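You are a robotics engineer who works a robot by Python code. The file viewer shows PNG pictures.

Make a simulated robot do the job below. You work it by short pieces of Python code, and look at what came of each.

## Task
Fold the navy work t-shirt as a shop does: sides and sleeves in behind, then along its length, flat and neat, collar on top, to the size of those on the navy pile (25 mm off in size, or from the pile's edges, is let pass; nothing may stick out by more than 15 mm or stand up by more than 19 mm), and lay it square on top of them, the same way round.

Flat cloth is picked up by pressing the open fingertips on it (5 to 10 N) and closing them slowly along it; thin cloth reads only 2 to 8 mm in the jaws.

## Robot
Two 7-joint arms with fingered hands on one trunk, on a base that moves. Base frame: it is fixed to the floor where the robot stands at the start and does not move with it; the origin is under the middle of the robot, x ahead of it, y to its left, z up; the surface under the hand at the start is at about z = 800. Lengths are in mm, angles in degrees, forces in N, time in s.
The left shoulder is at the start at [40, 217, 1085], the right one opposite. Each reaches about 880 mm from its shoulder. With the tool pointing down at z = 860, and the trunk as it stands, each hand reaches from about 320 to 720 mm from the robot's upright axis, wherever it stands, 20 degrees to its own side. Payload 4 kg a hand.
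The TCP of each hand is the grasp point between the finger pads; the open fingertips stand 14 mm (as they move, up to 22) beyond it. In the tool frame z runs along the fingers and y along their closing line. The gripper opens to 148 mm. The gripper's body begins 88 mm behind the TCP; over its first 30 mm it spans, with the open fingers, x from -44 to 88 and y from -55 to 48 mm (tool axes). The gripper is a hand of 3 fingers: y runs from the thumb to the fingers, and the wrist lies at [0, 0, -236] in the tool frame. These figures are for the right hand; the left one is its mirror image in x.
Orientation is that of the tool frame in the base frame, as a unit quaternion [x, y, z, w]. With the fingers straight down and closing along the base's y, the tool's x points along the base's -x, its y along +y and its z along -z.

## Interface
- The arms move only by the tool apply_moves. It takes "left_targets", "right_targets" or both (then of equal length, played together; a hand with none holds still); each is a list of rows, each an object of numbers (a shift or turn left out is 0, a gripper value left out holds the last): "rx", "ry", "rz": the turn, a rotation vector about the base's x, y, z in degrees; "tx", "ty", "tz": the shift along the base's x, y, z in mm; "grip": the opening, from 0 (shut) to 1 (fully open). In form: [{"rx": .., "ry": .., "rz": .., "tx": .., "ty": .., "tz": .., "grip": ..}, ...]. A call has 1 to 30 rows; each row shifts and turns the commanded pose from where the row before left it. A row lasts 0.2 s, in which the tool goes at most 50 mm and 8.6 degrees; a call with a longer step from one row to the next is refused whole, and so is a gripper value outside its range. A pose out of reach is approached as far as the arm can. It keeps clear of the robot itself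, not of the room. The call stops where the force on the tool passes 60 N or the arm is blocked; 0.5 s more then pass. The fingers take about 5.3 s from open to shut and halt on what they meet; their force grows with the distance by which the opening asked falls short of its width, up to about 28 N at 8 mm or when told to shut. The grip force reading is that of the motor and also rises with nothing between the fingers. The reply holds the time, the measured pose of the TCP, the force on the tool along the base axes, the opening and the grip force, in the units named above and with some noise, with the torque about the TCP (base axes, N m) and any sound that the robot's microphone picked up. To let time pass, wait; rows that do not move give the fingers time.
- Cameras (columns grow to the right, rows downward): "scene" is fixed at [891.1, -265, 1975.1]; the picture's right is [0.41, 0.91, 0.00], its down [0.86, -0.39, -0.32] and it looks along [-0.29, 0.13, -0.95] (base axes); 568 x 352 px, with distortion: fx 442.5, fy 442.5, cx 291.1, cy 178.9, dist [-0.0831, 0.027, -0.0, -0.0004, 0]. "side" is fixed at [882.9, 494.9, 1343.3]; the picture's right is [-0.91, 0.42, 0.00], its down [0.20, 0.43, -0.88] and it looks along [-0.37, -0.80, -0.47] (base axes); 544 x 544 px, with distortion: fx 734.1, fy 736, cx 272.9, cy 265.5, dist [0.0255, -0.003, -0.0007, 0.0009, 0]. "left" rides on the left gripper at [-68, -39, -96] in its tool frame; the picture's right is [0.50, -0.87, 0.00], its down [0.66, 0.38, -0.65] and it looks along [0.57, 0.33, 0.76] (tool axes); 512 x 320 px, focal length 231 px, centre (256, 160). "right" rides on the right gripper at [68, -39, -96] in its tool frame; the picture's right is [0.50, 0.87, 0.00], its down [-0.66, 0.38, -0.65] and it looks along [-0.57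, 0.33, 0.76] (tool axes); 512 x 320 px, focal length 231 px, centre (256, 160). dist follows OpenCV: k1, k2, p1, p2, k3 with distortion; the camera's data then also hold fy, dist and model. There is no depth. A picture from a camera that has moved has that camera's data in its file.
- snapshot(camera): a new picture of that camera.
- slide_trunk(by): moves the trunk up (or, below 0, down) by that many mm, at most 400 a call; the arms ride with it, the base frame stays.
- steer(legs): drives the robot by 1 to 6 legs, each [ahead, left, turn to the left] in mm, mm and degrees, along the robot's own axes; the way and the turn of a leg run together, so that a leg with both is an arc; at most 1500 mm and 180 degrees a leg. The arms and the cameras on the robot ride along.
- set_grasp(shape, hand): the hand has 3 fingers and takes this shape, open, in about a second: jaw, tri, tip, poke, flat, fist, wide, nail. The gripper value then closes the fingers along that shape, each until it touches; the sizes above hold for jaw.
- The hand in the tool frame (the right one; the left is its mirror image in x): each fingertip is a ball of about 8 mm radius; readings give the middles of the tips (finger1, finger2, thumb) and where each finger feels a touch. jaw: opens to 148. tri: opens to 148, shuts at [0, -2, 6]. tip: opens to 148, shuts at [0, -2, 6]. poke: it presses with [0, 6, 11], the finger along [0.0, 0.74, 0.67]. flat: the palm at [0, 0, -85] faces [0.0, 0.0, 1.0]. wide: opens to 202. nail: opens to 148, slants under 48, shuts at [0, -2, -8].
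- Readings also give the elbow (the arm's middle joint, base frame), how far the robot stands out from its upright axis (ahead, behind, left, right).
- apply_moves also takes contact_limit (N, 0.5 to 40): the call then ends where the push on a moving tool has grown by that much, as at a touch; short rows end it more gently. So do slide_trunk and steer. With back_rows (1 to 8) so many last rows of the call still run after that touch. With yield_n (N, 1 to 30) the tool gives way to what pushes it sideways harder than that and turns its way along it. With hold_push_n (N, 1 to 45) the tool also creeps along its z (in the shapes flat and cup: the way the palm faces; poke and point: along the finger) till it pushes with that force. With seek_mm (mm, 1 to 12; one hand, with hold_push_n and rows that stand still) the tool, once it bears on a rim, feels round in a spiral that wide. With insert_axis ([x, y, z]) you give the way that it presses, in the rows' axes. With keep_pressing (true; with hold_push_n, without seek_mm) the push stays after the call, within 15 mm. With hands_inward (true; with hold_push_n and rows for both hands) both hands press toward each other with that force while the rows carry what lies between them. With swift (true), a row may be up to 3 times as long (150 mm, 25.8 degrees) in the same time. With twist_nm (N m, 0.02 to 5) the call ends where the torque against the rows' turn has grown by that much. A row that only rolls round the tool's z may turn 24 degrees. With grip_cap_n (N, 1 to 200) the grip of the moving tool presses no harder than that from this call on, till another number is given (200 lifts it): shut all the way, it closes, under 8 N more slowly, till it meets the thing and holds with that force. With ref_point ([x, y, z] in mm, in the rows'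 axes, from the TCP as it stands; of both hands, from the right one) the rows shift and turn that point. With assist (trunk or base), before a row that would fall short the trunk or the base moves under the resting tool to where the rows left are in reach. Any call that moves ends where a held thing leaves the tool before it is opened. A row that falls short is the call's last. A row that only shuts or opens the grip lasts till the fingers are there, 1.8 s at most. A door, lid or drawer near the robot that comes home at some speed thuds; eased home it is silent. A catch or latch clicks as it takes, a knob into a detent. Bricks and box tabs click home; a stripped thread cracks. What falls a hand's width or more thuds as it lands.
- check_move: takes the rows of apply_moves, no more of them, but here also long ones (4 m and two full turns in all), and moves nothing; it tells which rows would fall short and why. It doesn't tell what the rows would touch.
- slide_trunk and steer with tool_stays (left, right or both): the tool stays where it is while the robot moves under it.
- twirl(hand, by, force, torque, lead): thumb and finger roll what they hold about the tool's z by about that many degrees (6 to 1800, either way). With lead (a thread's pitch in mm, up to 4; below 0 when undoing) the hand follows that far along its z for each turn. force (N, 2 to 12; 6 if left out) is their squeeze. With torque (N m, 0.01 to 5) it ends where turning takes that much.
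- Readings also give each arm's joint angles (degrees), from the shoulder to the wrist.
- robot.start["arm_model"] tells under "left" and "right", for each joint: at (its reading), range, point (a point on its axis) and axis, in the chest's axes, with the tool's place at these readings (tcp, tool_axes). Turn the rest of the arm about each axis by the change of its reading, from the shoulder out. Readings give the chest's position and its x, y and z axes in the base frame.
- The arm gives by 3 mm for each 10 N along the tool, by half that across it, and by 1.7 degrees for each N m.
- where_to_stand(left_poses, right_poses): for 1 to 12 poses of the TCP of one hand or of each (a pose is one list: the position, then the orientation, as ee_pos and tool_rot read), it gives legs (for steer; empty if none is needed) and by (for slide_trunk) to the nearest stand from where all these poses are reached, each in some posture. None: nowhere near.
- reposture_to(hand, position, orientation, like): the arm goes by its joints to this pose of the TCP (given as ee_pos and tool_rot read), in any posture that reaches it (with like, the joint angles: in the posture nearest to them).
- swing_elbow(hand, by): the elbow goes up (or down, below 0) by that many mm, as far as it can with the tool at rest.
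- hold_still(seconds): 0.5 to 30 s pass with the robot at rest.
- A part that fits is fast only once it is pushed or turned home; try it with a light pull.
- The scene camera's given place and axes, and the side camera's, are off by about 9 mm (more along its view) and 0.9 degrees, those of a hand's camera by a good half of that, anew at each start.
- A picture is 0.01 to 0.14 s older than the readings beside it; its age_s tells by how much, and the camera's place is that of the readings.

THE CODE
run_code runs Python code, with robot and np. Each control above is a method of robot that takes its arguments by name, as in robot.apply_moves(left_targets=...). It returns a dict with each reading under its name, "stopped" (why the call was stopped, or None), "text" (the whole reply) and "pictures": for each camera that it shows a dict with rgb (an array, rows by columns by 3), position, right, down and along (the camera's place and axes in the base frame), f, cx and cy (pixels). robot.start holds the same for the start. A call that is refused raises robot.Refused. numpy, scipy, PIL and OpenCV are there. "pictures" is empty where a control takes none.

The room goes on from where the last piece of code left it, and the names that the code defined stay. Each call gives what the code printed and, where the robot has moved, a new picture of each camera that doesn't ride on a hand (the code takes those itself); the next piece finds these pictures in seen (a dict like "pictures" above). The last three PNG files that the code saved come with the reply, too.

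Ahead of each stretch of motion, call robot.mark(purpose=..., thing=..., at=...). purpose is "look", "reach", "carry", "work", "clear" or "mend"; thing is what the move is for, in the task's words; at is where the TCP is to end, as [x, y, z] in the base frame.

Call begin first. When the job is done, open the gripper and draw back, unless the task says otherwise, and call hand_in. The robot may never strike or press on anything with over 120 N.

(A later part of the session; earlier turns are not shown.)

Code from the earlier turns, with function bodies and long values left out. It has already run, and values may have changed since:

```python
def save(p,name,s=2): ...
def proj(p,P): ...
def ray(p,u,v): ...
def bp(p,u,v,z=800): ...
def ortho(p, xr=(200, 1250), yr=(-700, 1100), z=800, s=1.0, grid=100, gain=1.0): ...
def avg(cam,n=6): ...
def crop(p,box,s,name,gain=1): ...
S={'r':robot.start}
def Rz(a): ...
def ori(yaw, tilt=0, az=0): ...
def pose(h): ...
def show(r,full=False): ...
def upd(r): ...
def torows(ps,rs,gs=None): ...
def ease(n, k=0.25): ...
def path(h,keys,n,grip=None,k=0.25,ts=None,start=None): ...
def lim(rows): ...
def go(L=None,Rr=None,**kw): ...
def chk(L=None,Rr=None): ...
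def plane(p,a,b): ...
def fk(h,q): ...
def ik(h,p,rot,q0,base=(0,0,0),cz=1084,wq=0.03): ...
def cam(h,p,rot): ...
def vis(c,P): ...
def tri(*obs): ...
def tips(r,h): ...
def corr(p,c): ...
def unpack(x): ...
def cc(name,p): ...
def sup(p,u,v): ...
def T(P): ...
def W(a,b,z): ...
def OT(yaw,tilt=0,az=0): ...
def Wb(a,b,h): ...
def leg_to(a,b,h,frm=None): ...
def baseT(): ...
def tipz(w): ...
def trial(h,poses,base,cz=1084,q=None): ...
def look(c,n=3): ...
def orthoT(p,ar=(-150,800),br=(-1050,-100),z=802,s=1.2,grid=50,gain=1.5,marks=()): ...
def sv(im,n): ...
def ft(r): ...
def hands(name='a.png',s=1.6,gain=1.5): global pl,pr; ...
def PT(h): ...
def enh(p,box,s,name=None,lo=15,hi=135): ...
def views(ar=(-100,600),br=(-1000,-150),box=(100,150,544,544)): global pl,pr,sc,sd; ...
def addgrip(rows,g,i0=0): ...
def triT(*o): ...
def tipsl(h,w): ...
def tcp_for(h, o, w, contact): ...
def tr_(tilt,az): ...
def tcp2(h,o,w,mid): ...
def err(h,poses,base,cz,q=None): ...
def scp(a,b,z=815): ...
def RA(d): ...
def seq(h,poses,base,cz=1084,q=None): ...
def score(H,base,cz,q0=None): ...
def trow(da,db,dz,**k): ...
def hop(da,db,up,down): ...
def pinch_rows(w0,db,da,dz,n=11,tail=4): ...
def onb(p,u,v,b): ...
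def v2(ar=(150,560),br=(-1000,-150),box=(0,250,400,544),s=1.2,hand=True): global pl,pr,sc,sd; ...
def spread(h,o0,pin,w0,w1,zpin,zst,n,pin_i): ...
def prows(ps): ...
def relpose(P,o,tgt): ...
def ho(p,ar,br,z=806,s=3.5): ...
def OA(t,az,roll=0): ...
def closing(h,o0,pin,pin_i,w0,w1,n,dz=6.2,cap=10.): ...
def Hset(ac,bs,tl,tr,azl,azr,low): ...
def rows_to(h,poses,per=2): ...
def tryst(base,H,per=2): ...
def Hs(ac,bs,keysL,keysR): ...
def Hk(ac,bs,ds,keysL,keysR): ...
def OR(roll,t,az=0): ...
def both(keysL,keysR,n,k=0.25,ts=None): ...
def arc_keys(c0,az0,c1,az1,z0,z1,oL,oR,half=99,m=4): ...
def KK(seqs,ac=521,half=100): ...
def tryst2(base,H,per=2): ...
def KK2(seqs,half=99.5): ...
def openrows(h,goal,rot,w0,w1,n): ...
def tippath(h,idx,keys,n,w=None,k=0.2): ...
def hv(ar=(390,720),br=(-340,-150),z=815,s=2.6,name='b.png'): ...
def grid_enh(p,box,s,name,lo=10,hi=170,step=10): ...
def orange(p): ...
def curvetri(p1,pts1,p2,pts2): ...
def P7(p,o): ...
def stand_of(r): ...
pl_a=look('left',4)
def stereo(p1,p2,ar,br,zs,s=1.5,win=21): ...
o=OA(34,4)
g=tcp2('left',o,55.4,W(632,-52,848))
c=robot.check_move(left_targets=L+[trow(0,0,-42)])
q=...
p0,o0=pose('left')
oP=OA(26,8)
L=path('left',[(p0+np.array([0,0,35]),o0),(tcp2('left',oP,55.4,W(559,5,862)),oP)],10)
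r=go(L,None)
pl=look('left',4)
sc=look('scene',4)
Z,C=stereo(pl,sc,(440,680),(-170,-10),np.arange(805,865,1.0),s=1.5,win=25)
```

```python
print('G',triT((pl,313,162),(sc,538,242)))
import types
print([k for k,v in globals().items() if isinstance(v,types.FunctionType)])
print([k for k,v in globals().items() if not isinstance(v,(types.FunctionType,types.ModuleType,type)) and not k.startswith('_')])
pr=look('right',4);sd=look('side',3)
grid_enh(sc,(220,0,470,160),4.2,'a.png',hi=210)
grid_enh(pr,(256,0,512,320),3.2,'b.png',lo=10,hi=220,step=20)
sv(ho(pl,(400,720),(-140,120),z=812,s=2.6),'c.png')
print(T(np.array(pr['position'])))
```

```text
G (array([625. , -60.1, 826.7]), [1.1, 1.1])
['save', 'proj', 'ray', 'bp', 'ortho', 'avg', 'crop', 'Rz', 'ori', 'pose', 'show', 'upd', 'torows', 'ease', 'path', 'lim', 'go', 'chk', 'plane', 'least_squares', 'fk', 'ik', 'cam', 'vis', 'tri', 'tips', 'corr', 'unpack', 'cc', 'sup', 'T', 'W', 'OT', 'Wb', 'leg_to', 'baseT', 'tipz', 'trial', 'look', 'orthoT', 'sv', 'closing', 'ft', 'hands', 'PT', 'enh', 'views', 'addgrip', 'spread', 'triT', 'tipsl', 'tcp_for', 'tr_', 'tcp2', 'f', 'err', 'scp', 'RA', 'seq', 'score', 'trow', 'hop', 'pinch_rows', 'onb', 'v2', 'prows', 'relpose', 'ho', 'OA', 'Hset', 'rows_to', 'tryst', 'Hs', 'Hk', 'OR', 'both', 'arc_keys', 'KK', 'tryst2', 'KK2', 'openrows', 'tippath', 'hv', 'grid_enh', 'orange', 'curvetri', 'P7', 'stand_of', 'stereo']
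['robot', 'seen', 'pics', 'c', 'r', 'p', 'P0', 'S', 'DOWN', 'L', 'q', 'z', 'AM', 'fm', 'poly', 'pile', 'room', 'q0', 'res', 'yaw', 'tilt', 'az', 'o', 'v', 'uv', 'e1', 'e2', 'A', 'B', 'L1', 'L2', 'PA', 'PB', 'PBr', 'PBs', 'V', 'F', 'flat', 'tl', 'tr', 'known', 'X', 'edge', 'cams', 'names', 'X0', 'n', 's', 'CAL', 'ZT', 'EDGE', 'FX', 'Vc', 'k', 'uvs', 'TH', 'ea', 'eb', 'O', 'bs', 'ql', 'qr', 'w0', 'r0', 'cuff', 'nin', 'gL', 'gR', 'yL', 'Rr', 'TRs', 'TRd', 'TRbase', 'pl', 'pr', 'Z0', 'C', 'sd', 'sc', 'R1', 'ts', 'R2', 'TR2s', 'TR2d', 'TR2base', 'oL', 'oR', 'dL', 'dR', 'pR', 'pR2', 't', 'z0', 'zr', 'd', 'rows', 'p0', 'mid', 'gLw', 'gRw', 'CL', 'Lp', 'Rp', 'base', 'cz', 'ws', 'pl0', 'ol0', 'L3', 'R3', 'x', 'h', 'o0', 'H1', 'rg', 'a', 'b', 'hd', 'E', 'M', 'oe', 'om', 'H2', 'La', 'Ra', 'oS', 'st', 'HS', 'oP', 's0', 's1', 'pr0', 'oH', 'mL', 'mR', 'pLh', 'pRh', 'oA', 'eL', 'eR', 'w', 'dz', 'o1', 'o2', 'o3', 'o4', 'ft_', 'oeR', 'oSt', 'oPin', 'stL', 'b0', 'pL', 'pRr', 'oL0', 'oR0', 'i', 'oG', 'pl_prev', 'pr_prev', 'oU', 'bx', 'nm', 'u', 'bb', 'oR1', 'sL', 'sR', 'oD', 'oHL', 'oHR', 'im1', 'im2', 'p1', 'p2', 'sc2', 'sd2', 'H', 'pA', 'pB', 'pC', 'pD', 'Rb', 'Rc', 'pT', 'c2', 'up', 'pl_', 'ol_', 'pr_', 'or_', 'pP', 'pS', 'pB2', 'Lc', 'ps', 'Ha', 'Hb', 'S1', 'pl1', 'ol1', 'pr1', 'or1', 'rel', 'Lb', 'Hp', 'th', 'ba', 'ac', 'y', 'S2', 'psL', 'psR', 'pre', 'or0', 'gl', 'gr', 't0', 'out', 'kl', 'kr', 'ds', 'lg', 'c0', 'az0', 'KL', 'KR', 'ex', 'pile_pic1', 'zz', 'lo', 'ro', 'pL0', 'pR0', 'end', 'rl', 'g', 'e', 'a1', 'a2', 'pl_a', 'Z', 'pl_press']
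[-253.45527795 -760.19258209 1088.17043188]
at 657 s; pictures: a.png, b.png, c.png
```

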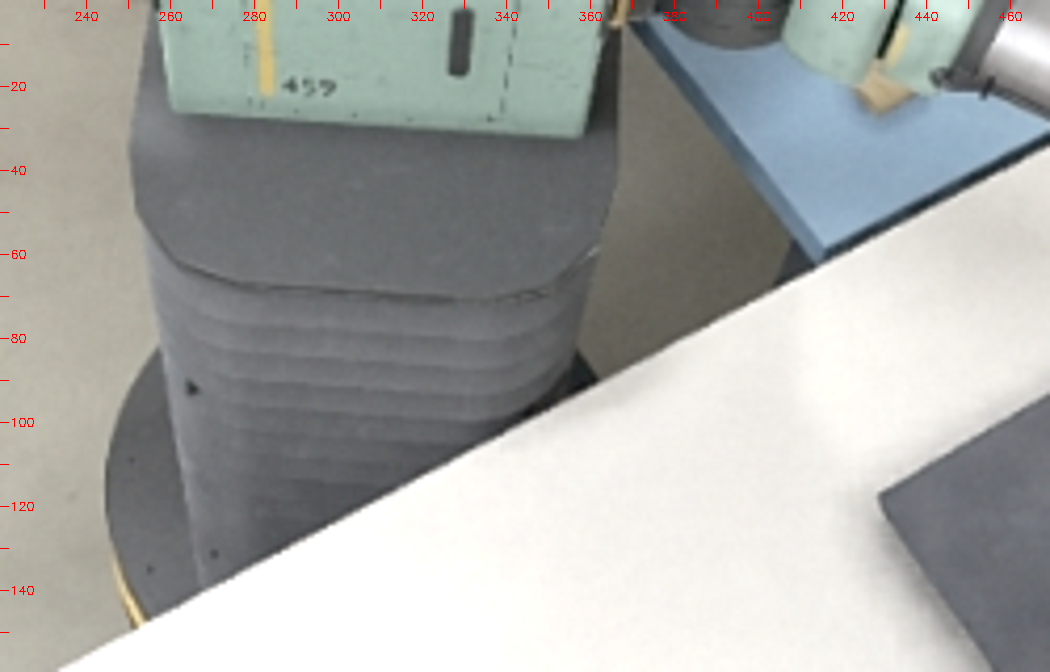

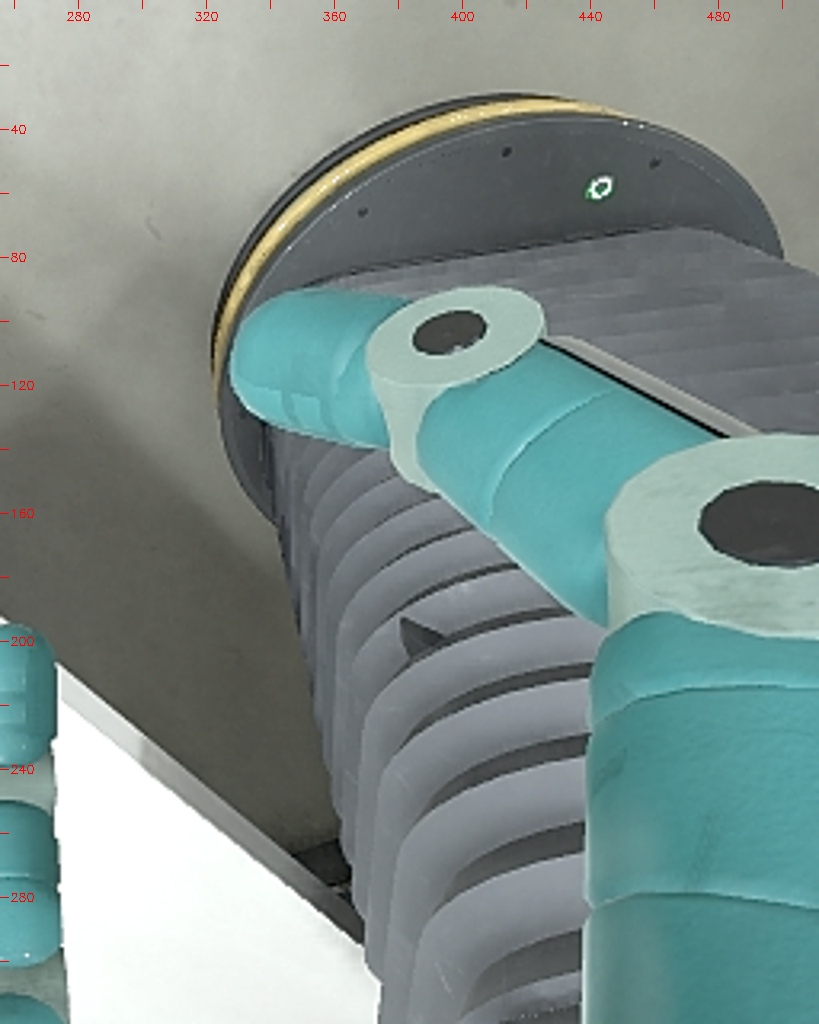

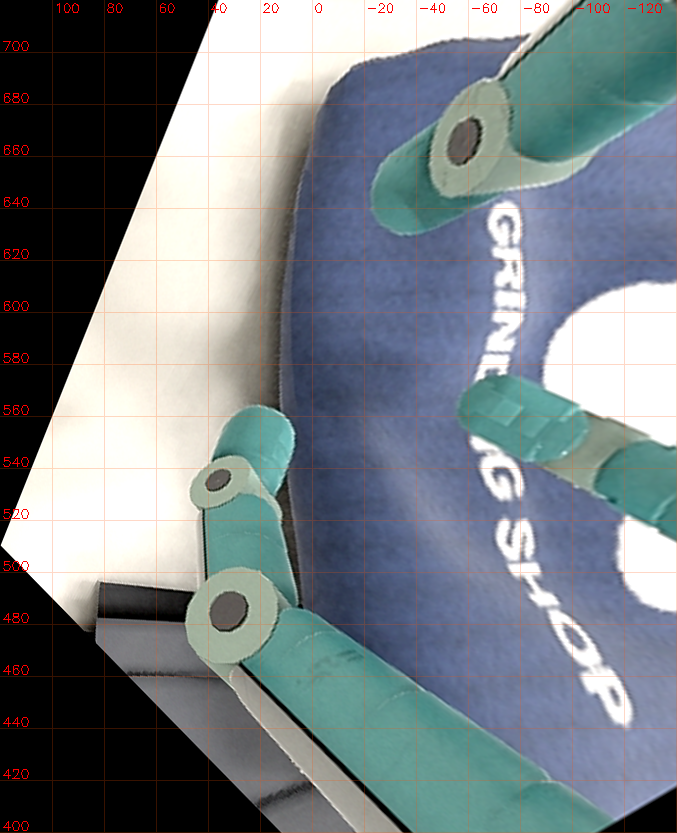

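```python
pS=closing('left',oP,(563,-27),1,55.4,10,11,dz=4.5,cap=8.)
g=pS[0][0]+np.array([0,0,-1.5])
L=path('left',[(g+np.array([0,0,18]),pS[0][1]),(g,pS[0][1])],10,k=0.35)
print([T(g+pS[0][1].apply(t)).round(0) for t in tipsl('left',55.4)])
robot.mark(purpose='reach',thing='navy work t-shirt',at=[float(x) for x in g])
r=go(L+[trow(0,0,0)]*2,None)
print([T(p).round(1) for p in tips(S['r'],'left')],r.get('left_mean force'))
pl=look('left',3);grid_enh(pl,(60,0,460,320),2.4,'b.png',hi=170,step=20)
```

```text
[array([554.,  34., 810.]), array([563., -27., 814.]), array([606.,  12., 836.])]
t 659.2 stopped None
  left [911.8, 462.4, 825.6] zyx [103.7   4.1 -25.8] F [0.4, -0.6, 0.4] w 55.8 gf 0.0 elb [540.0, 536.0, 1066.0]
  right [216.3, -345.0, 1001.0] zyx [ 17.6   0.1 -12.1] F [-2.0, 0.4, 2.9] w 69.6 gf 0.1 elb [-48.0, -414.0, 1173.0]
  base [112.5, 136.4, -29.3] chest [116.3, 136.6, 1082.9] out [580.0, 280.0, 750.0, 630.0]
[array([553.8,  34.8, 810.3]), array([563.1, -27.2, 816.4]), array([607. ,  12.3, 836. ])] [0.38, -0.52, 0.58]
at 659 s; pictures: scene, side, b.png
```

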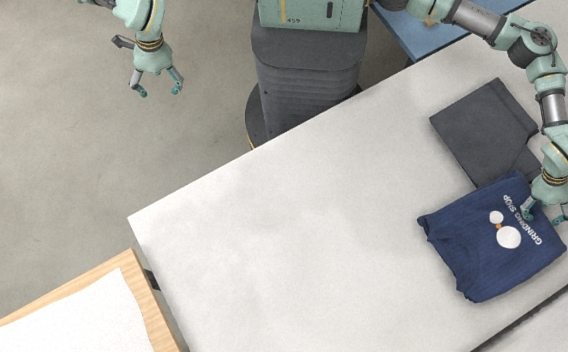

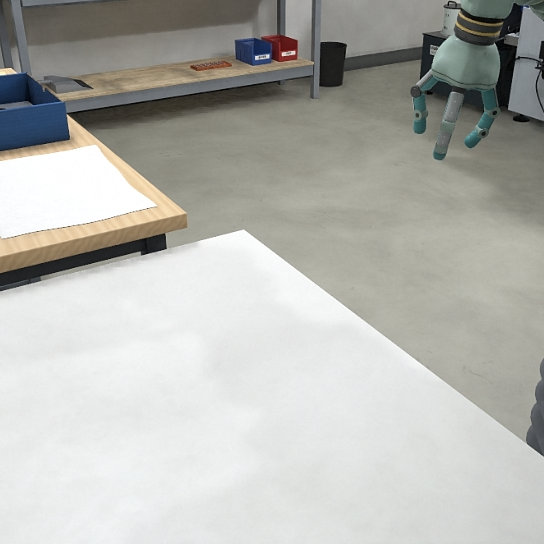

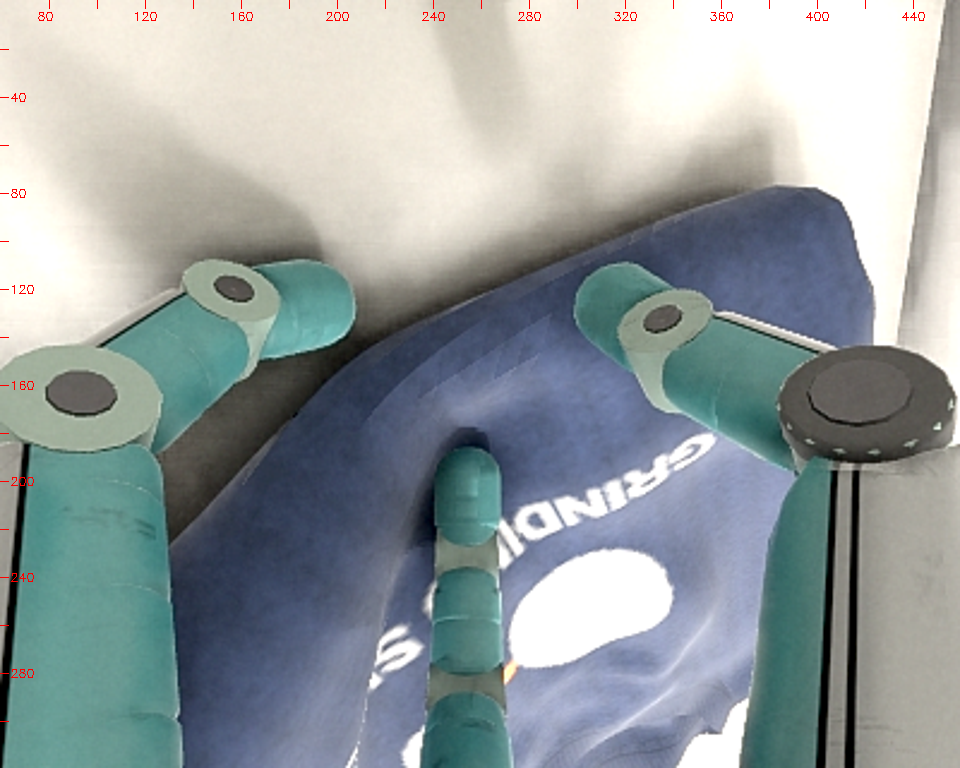

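```python
L=[trow(0,0,0) for _ in range(3)]+prows(pS)+[trow(0,0,0,grip=0) for _ in range(4)]
robot.mark(purpose='reach',thing='navy work t-shirt',at=[float(x) for x in pS[-1][0]])
r=go(L,None,hold_push_n=8,insert_axis=[0,0,-1])
print([T(p).round(1) for p in tips(S['r'],'left')],PT('left'))
pl=look('left',3);grid_enh(pl,(60,0,460,320),2.4,'b.png',hi=170,step=20)
sc=look('scene',3);grid_enh(sc,(410,150,568,310),6,'a.png',hi=200)
```

```text
t 663.4 stopped None
  left [906.4, 442.7, 811.7] zyx [103.7   7.7 -26.3] F [1.9, 2.9, 8.2] w 19.8 gf 27.9 elb [536.0, 541.0, 1059.0]
  right [215.8, -345.3, 1000.9] zyx [ 17.6   0.1 -12.1] F [-2.1, 0.8, 2.7] w 69.6 gf 0.1 elb [-48.0, -414.0, 1173.0]
  base [112.5, 136.4, -29.3] chest [115.2, 136.6, 1082.9] out [570.0, 280.0, 730.0, 630.0]
[array([561.5,  -4.7, 809.5]), array([566.8, -21.4, 813.7]), array([575.6, -11.4, 814.2])] [564.70049197 -13.19882876 811.7       ]
at 663 s; pictures: scene, side, b.png, a.png
```

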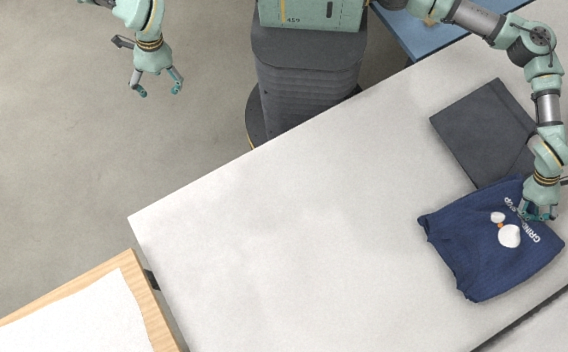

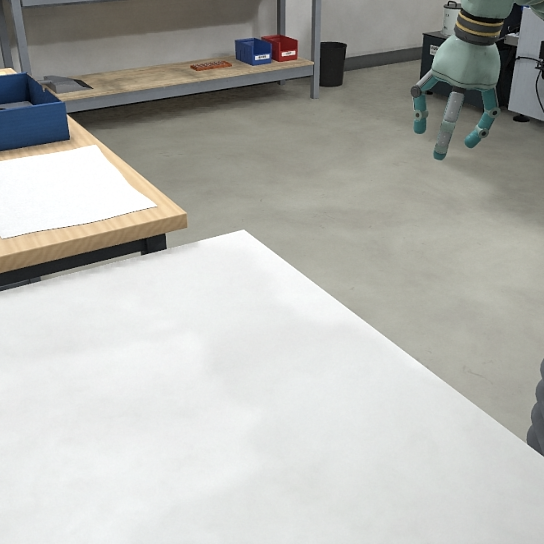

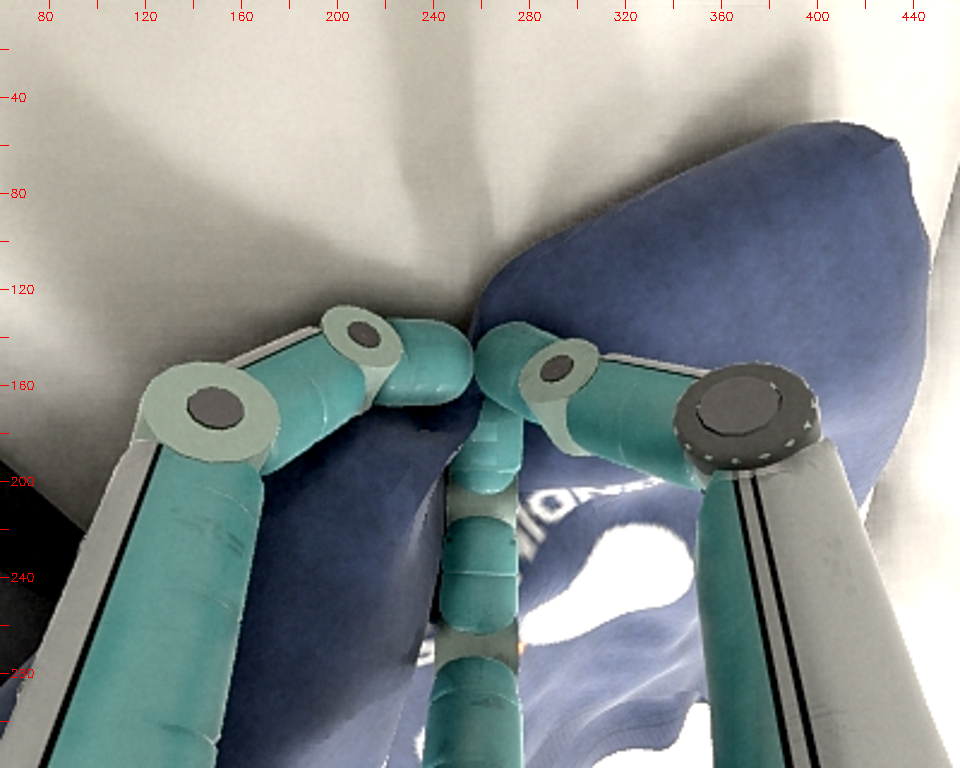

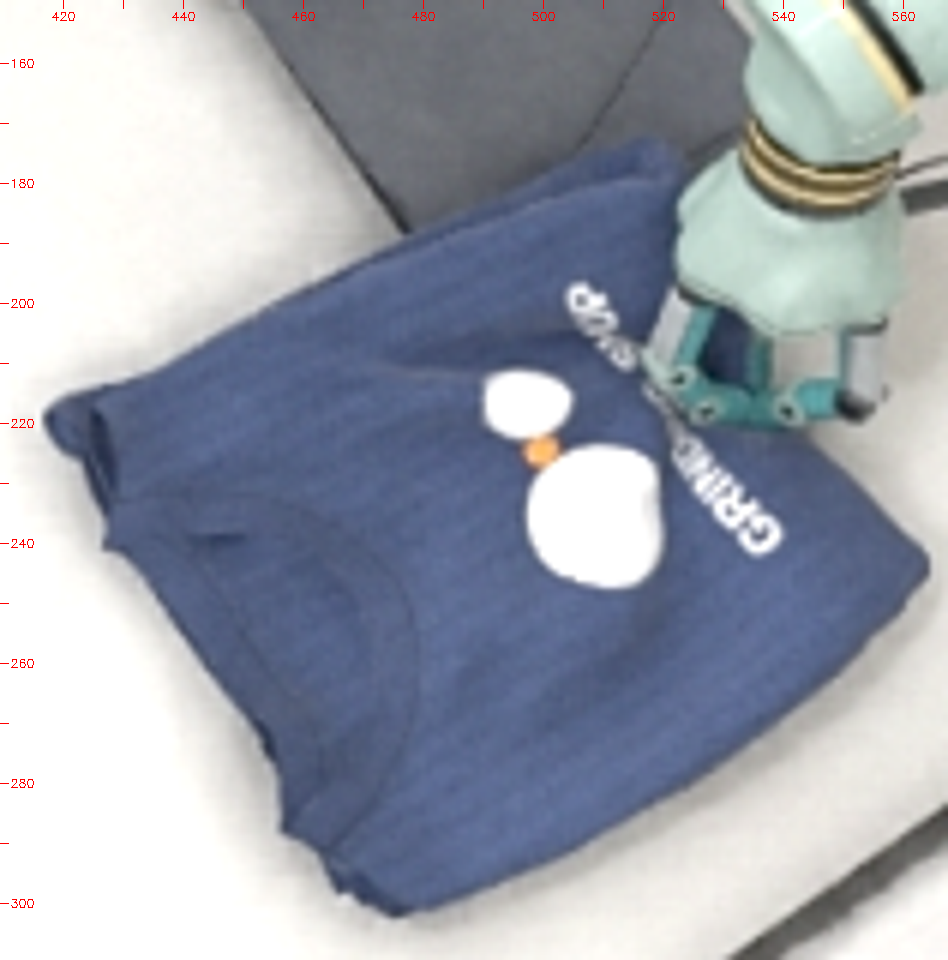

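```python
p0,o0=pose('left')
g=W(561,55,882)
L=path('left',[(W(564,2,838),o0),(g,OR(0,28,10))],12)
robot.mark(purpose='carry',thing='navy work t-shirt',at=[float(x) for x in W(535,480,865)])
r=go(L,None)
print([T(p).round(1) for p in tips(S['r'],'left')],PT('left'))
pl=look('left',3);grid_enh(pl,(0,0,512,320),2,'b.png',hi=170,step=20)
sc=look('scene',3);grid_enh(sc,(410,130,568,290),6,'a.png',hi=200)
```

```text
t 666.2 stopped None
  left [896.3, 508.8, 877.6] zyx [105.4   0.2 -27.5] F [1.1, -1.3, -0.8] w 13.5 gf 12.2 elb [520.0, 560.0, 1082.0]
  right [216.5, -344.8, 1001.1] zyx [ 17.6   0.1 -12.1] F [-2.0, 0.2, 3.2] w 69.6 gf 0.0 elb [-48.0, -414.0, 1173.0]
  base [112.5, 136.4, -29.3] chest [116.5, 136.9, 1082.9] out [530.0, 280.0, 770.0, 630.0]
[array([557.2,  62.2, 872.2]), array([562.8,  45. , 876.2]), array([571.9,  54.8, 879.1])] [561.06700725  53.56956038 877.6       ]
at 666 s; pictures: scene, side, b.png, a.png
```

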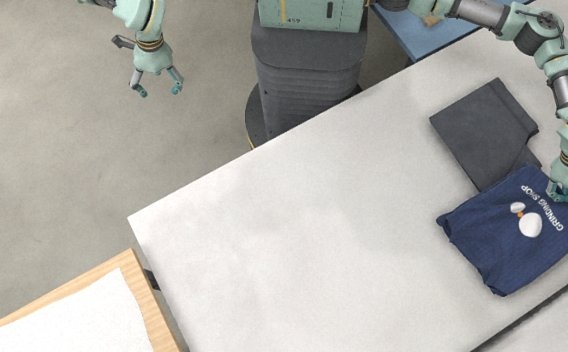

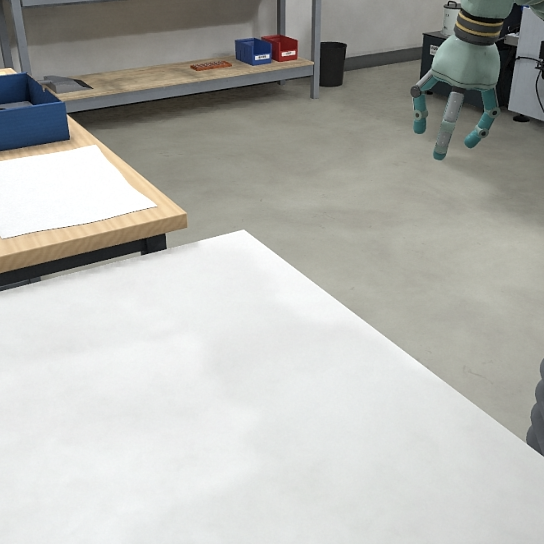

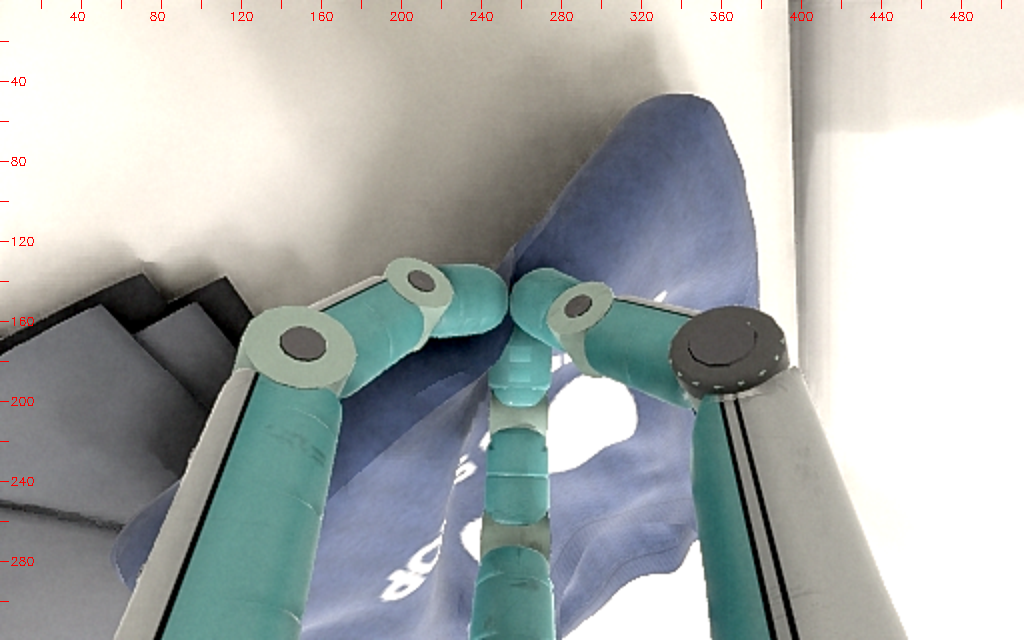

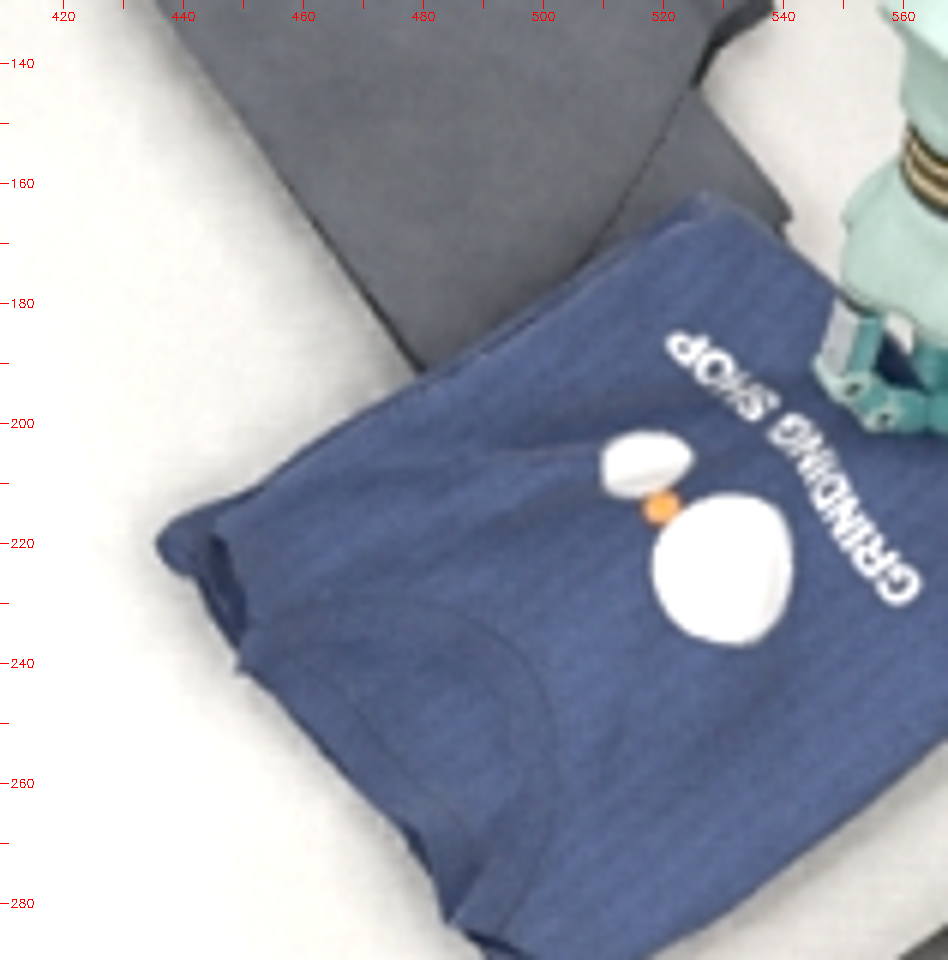

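```python
print(S['r']['text'][:520])
pin=tips(S['r'],'left').mean(0)
for nm,uv in [('far',(340,48)),('near',(56,278))]:
    print(nm,[(T(bp(pl,*uv,z)).round(0).tolist(),int(np.linalg.norm(bp(pl,*uv,z)-pin))) for z in (815,830,845,860,875)])
print('near tri',triT((pl,56,278),(sc,527,162)))
print('P',triT((pl,199,291),(sc,524,187)))
q=dict(sc);q['rgb']=(np.clip((sc['rgb']-25.)/120,0,1)*255).astype(np.uint8);sv(orthoT(q,(390,760),(-300,150),s=2.0,gain=1,z=818),'a.png')
enh(pl,(200,90,330,230),7,'b.png',lo=10,hi=150)
```

```text
time_s: 666.2
left_ee_pos: [896.3, 508.8, 877.6]
left_tool_rot: [0.773, -0.588, 0.145, -0.188]
left_contact_force: [1.1, -1.3, -0.8]
left_wrist_torque: [0.11, 0.13, 0.07]
left_gripper_width: 13.5
left_finger_force: 12.2
left_shape: jaw
left_fingertips: [[-9.2, 4.5, 3.7], [8.7, 0.4, 1.4], [0.6, -10.3, 3.7]]
left_joint angles: [87.9, 77.6, -86.1, 70.7, -132.2, 82.8, 17.0]
left_elbow: [520.0, 560.0, 1082.0]
right_ee_pos: [216.5, -344.8, 1001.1]
right_tool_rot: [-0.152, 0.983, -0.104, 0.015]
right_contact_force: [-2.0,
far [([678.0, 65.0, 815.0], 129), ([665.0, 70.0, 830.0], 112), ([653.0, 75.0, 845.0], 96), ([640.0, 80.0, 860.0], 82), ([628.0, 86.0, 875.0], 71)]
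near [([402.0, 17.0, 815.0], 177), ([415.0, 27.0, 830.0], 158), ([427.0, 36.0, 845.0], 141), ([440.0, 46.0, 860.0], 125), ([453.0, 56.0, 875.0], 111)]
near tri (array([433.2,  41.6, 852.9]), [0.8, 0.8])
P (array([486. , -20.8, 866.4]), [1.5, 1.5])
at 666 s; pictures: a.png, b.png
```

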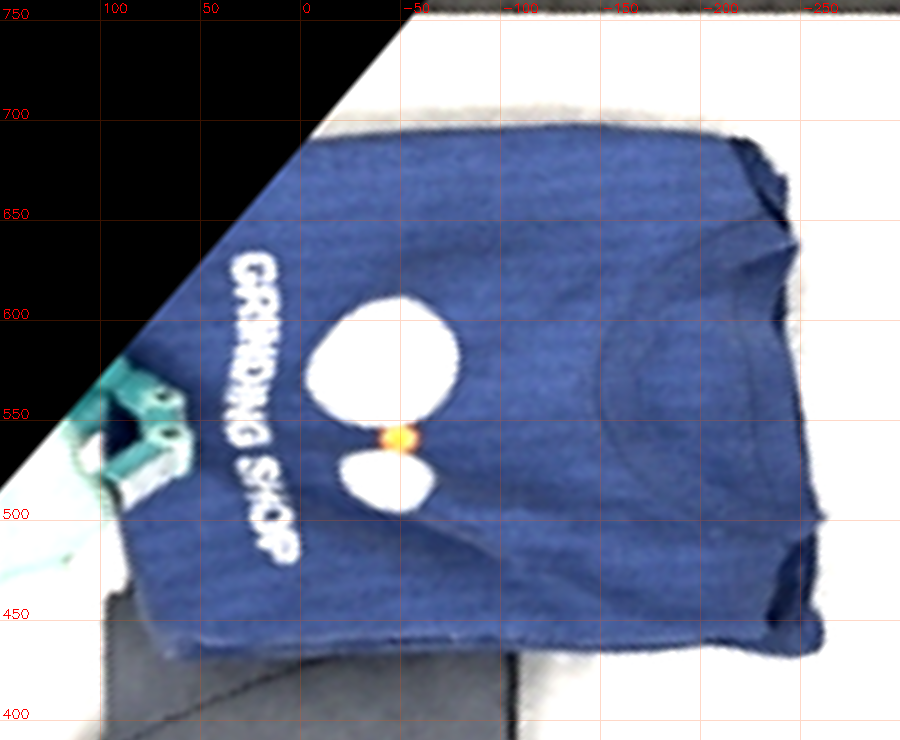

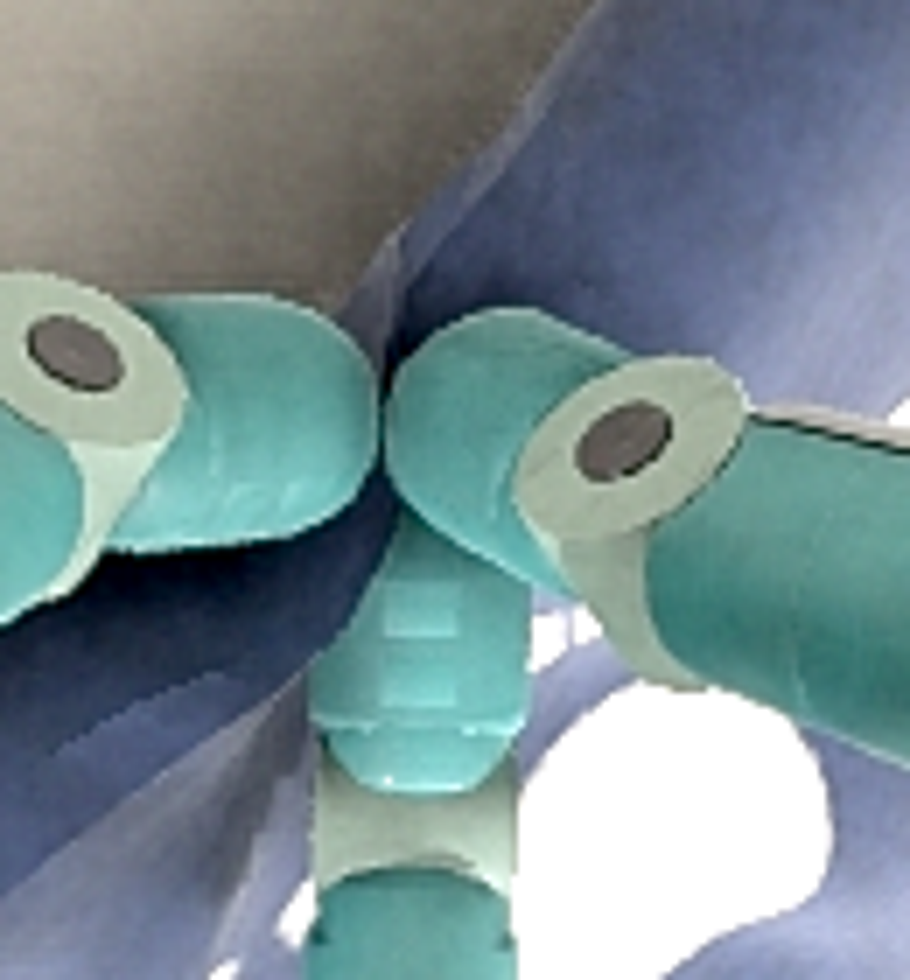

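```python
g=W(534,175,935)
L=path('left',[(g,OR(4,32,16))],16,k=0.3)
c=robot.check_move(left_targets=L);print(lim(L),c['text'][:120])
if 'every row is in reach' in c['text']:
    r=go(L,None)
    print([T(p).round(1) for p in tips(S['r'],'left')],PT('left'))
    pl=look('left',3);grid_enh(pl,(0,0,512,320),2,'b.png',hi=170,step=20)
    sc=look('scene',3)
    q=dict(sc);q['rgb']=(np.clip((sc['rgb']-25.)/120,0,1)*255).astype(np.uint8);sv(orthoT(q,(350,760),(-220,250),s=1.9,gain=1,z=818),'a.png')
```

```text
(np.float64(10.9), np.float64(0.7)) every row is in reach
left fingertips at the last pose, as now bent (base frame): [[852.0, 635.0, 931.0], [860.0, 620.0,
t 669.9 stopped None
  left [857.9, 627.0, 935.3] zyx [111.6  -3.8 -33.2] F [0.8, -1.0, -1.0] w 11.9 gf 27.9 elb [466.0, 606.0, 1089.0]
  right [216.6, -344.6, 1001.2] zyx [ 17.6   0.1 -12.1] F [-1.9, -0.1, 3.0] w 69.6 gf 0.1 elb [-48.0, -414.0, 1173.0]
  base [112.5, 136.4, -29.3] chest [116.2, 137.3, 1082.9] out [440.0, 280.0, 830.0, 630.0]
[array([529.7, 182.9, 930.5]), array([539. , 169. , 934.5]), array([543. , 177. , 937.2])] [534.32655225 174.93985356 935.3       ]
at 670 s; pictures: scene, side, b.png, a.png
```

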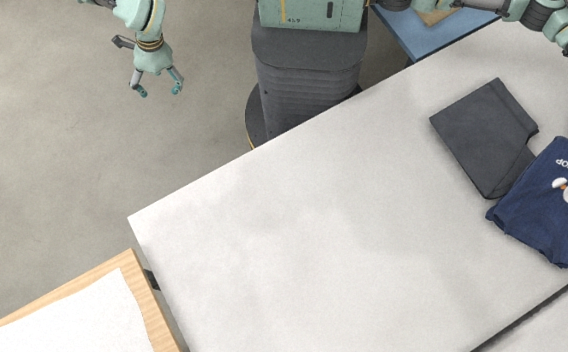

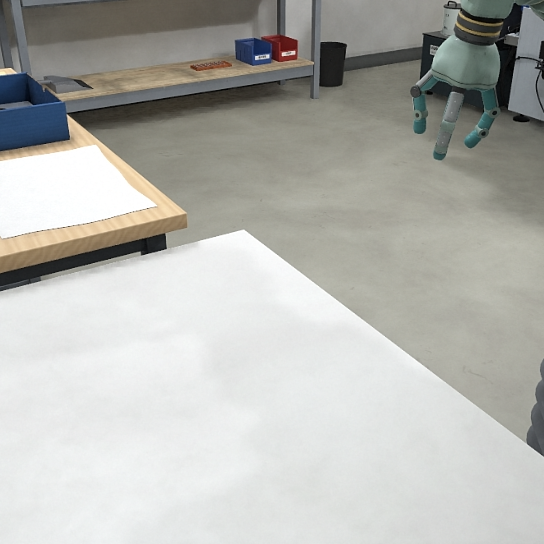

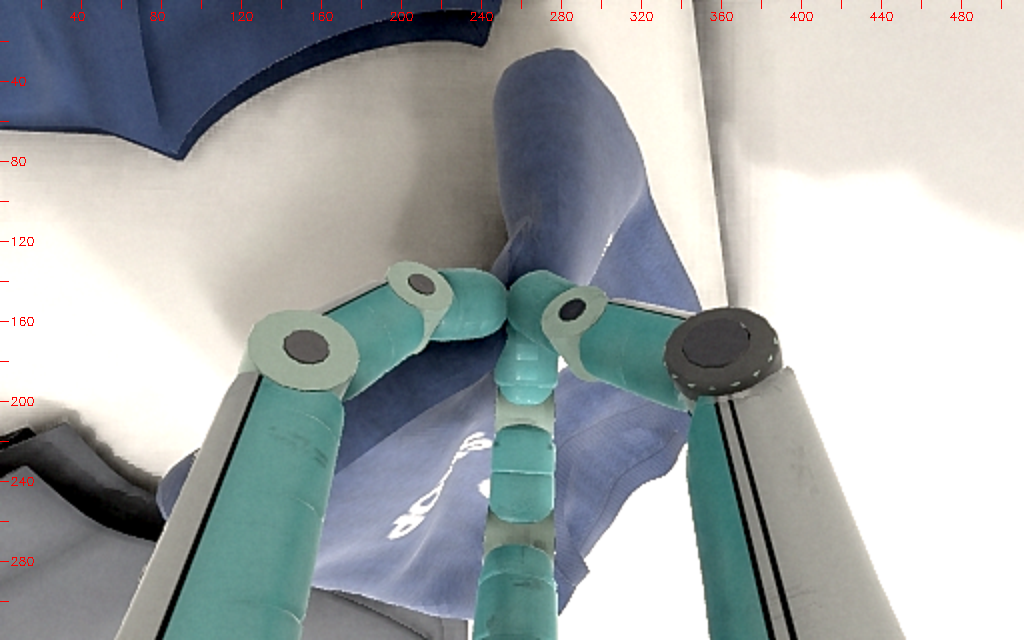

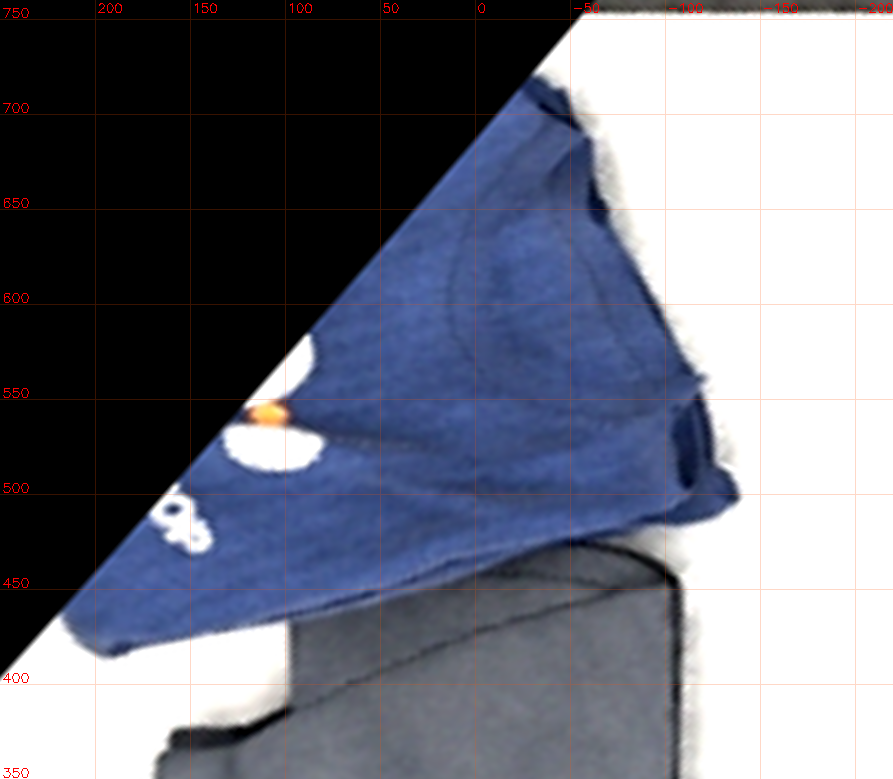

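```python
print(S['r'].get('time_s'), PT('left'))
pl=look('left',4);sc=look('scene',4)
pin=tips(S['r'],'left').mean(0)
for nm,uv in [('far',(280,24)),('far2',(252,40)),('near',(78,248))]:
    print(nm,[(T(bp(pl,*uv,z)).round(0).tolist(),int(np.linalg.norm(bp(pl,*uv,z)-pin))) for z in (830,845,860,875,890,905)])
grid_enh(sc,(470,110,568,280),5.5,'a.png',hi=200)
print('near tri',triT((pl,78,248),(sc,559,136)))
print('P',triT((pl,203,262),(sc,559,161)))
print(T(np.array(pl['position'])))
```

```text
669.9 [534.32655225 174.93985356 935.3       ]
far [([639.0, 236.0, 830.0], 157), ([629.0, 235.0, 845.0], 141), ([619.0, 235.0, 860.0], 125), ([609.0, 235.0, 875.0], 110), ([599.0, 235.0, 890.0], 95), ([590.0, 234.0, 905.0], 83)]
far2 [([606.0, 231.0, 830.0], 136), ([599.0, 231.0, 845.0], 121), ([591.0, 231.0, 860.0], 106), ([584.0, 231.0, 875.0], 93), ([576.0, 231.0, 890.0], 80), ([569.0, 231.0, 905.0], 69)]
near [([395.0, 129.0, 830.0], 182), ([403.0, 137.0, 845.0], 166), ([410.0, 144.0, 860.0], 150), ([418.0, 151.0, 875.0], 135), ([425.0, 158.0, 890.0], 121), ([433.0, 166.0, 905.0], 109)]
near tri (array([420. , 153.3, 879.5]), [0.2, 0.2])
P (array([478.1,  95.7, 889.7]), [1.5, 1.5])
[ 500.09968267  231.32383918 1040.44843366]
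at 670 s; pictures: a.png
```

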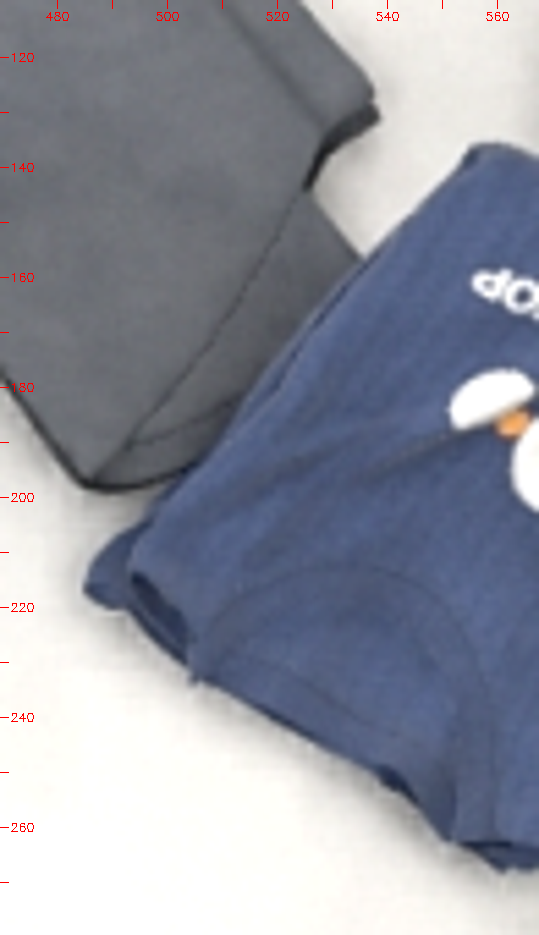

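```python
print('pile ref',T(bp(pl,88.5,79,800)).round(1),T(bp(pl,242,22,800)).round(1))
g=W(503,315,948)
L=path('left',[(W(518,235,950),OR(4,33,19)),(g,OR(5,35,22))],16,k=0.3)
c=robot.check_move(left_targets=L);print(lim(L),c['text'][:120])
def lv(ar=(340,760),br=(-60,460),z=831,s=1.7):
    global pl,sc
    pl=look('left',4);grid_enh(pl,(0,0,512,320),2,'b.png',hi=170,step=20)
    sc=look('scene',3)
    q=dict(sc);q['rgb']=(np.clip((sc['rgb']-25.)/120,0,1)*255).astype(np.uint8);sv(orthoT(q,(350,760),(-140,250),s=1.6,gain=1,z=815),'a.png')
    sv(ho(pl,ar,br,z=z,s=s),'c.png')
if 'every row is in reach' in c['text']:
    robot.mark(purpose='carry',thing='navy work t-shirt',at=[float(x) for x in W(528,585,865)])
    r=go(L,None);print(PT('left'));lv()
```

```text
pile ref [468.8 246.  800. ] [616.6 249.5 800. ]
(np.float64(11.7), np.float64(0.6)) every row is in reach
left fingertips at the last pose, as now bent (base frame): [[807.0, 770.0, 943.0], [818.0, 758.0,
t 673.7 stopped None
  left [812.6, 762.9, 948.0] zyx [117.5  -4.8 -36.7] F [0.6, -1.8, -0.8] w 11.9 gf 28.1 elb [422.0, 633.0, 1089.0]
  right [216.6, -344.5, 1001.2] zyx [ 17.6   0.1 -12.1] F [-1.4, 0.0, 3.2] w 69.6 gf 0.1 elb [-47.0, -414.0, 1173.0]
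  base [112.5, 136.4, -29.3] chest [115.9, 137.7, 1082.9] out [380.0, 280.0, 910.0, 630.0]
[502.43750349 314.59653464 948.        ]
at 674 s; pictures: scene, side, b.png, a.png, c.png
```

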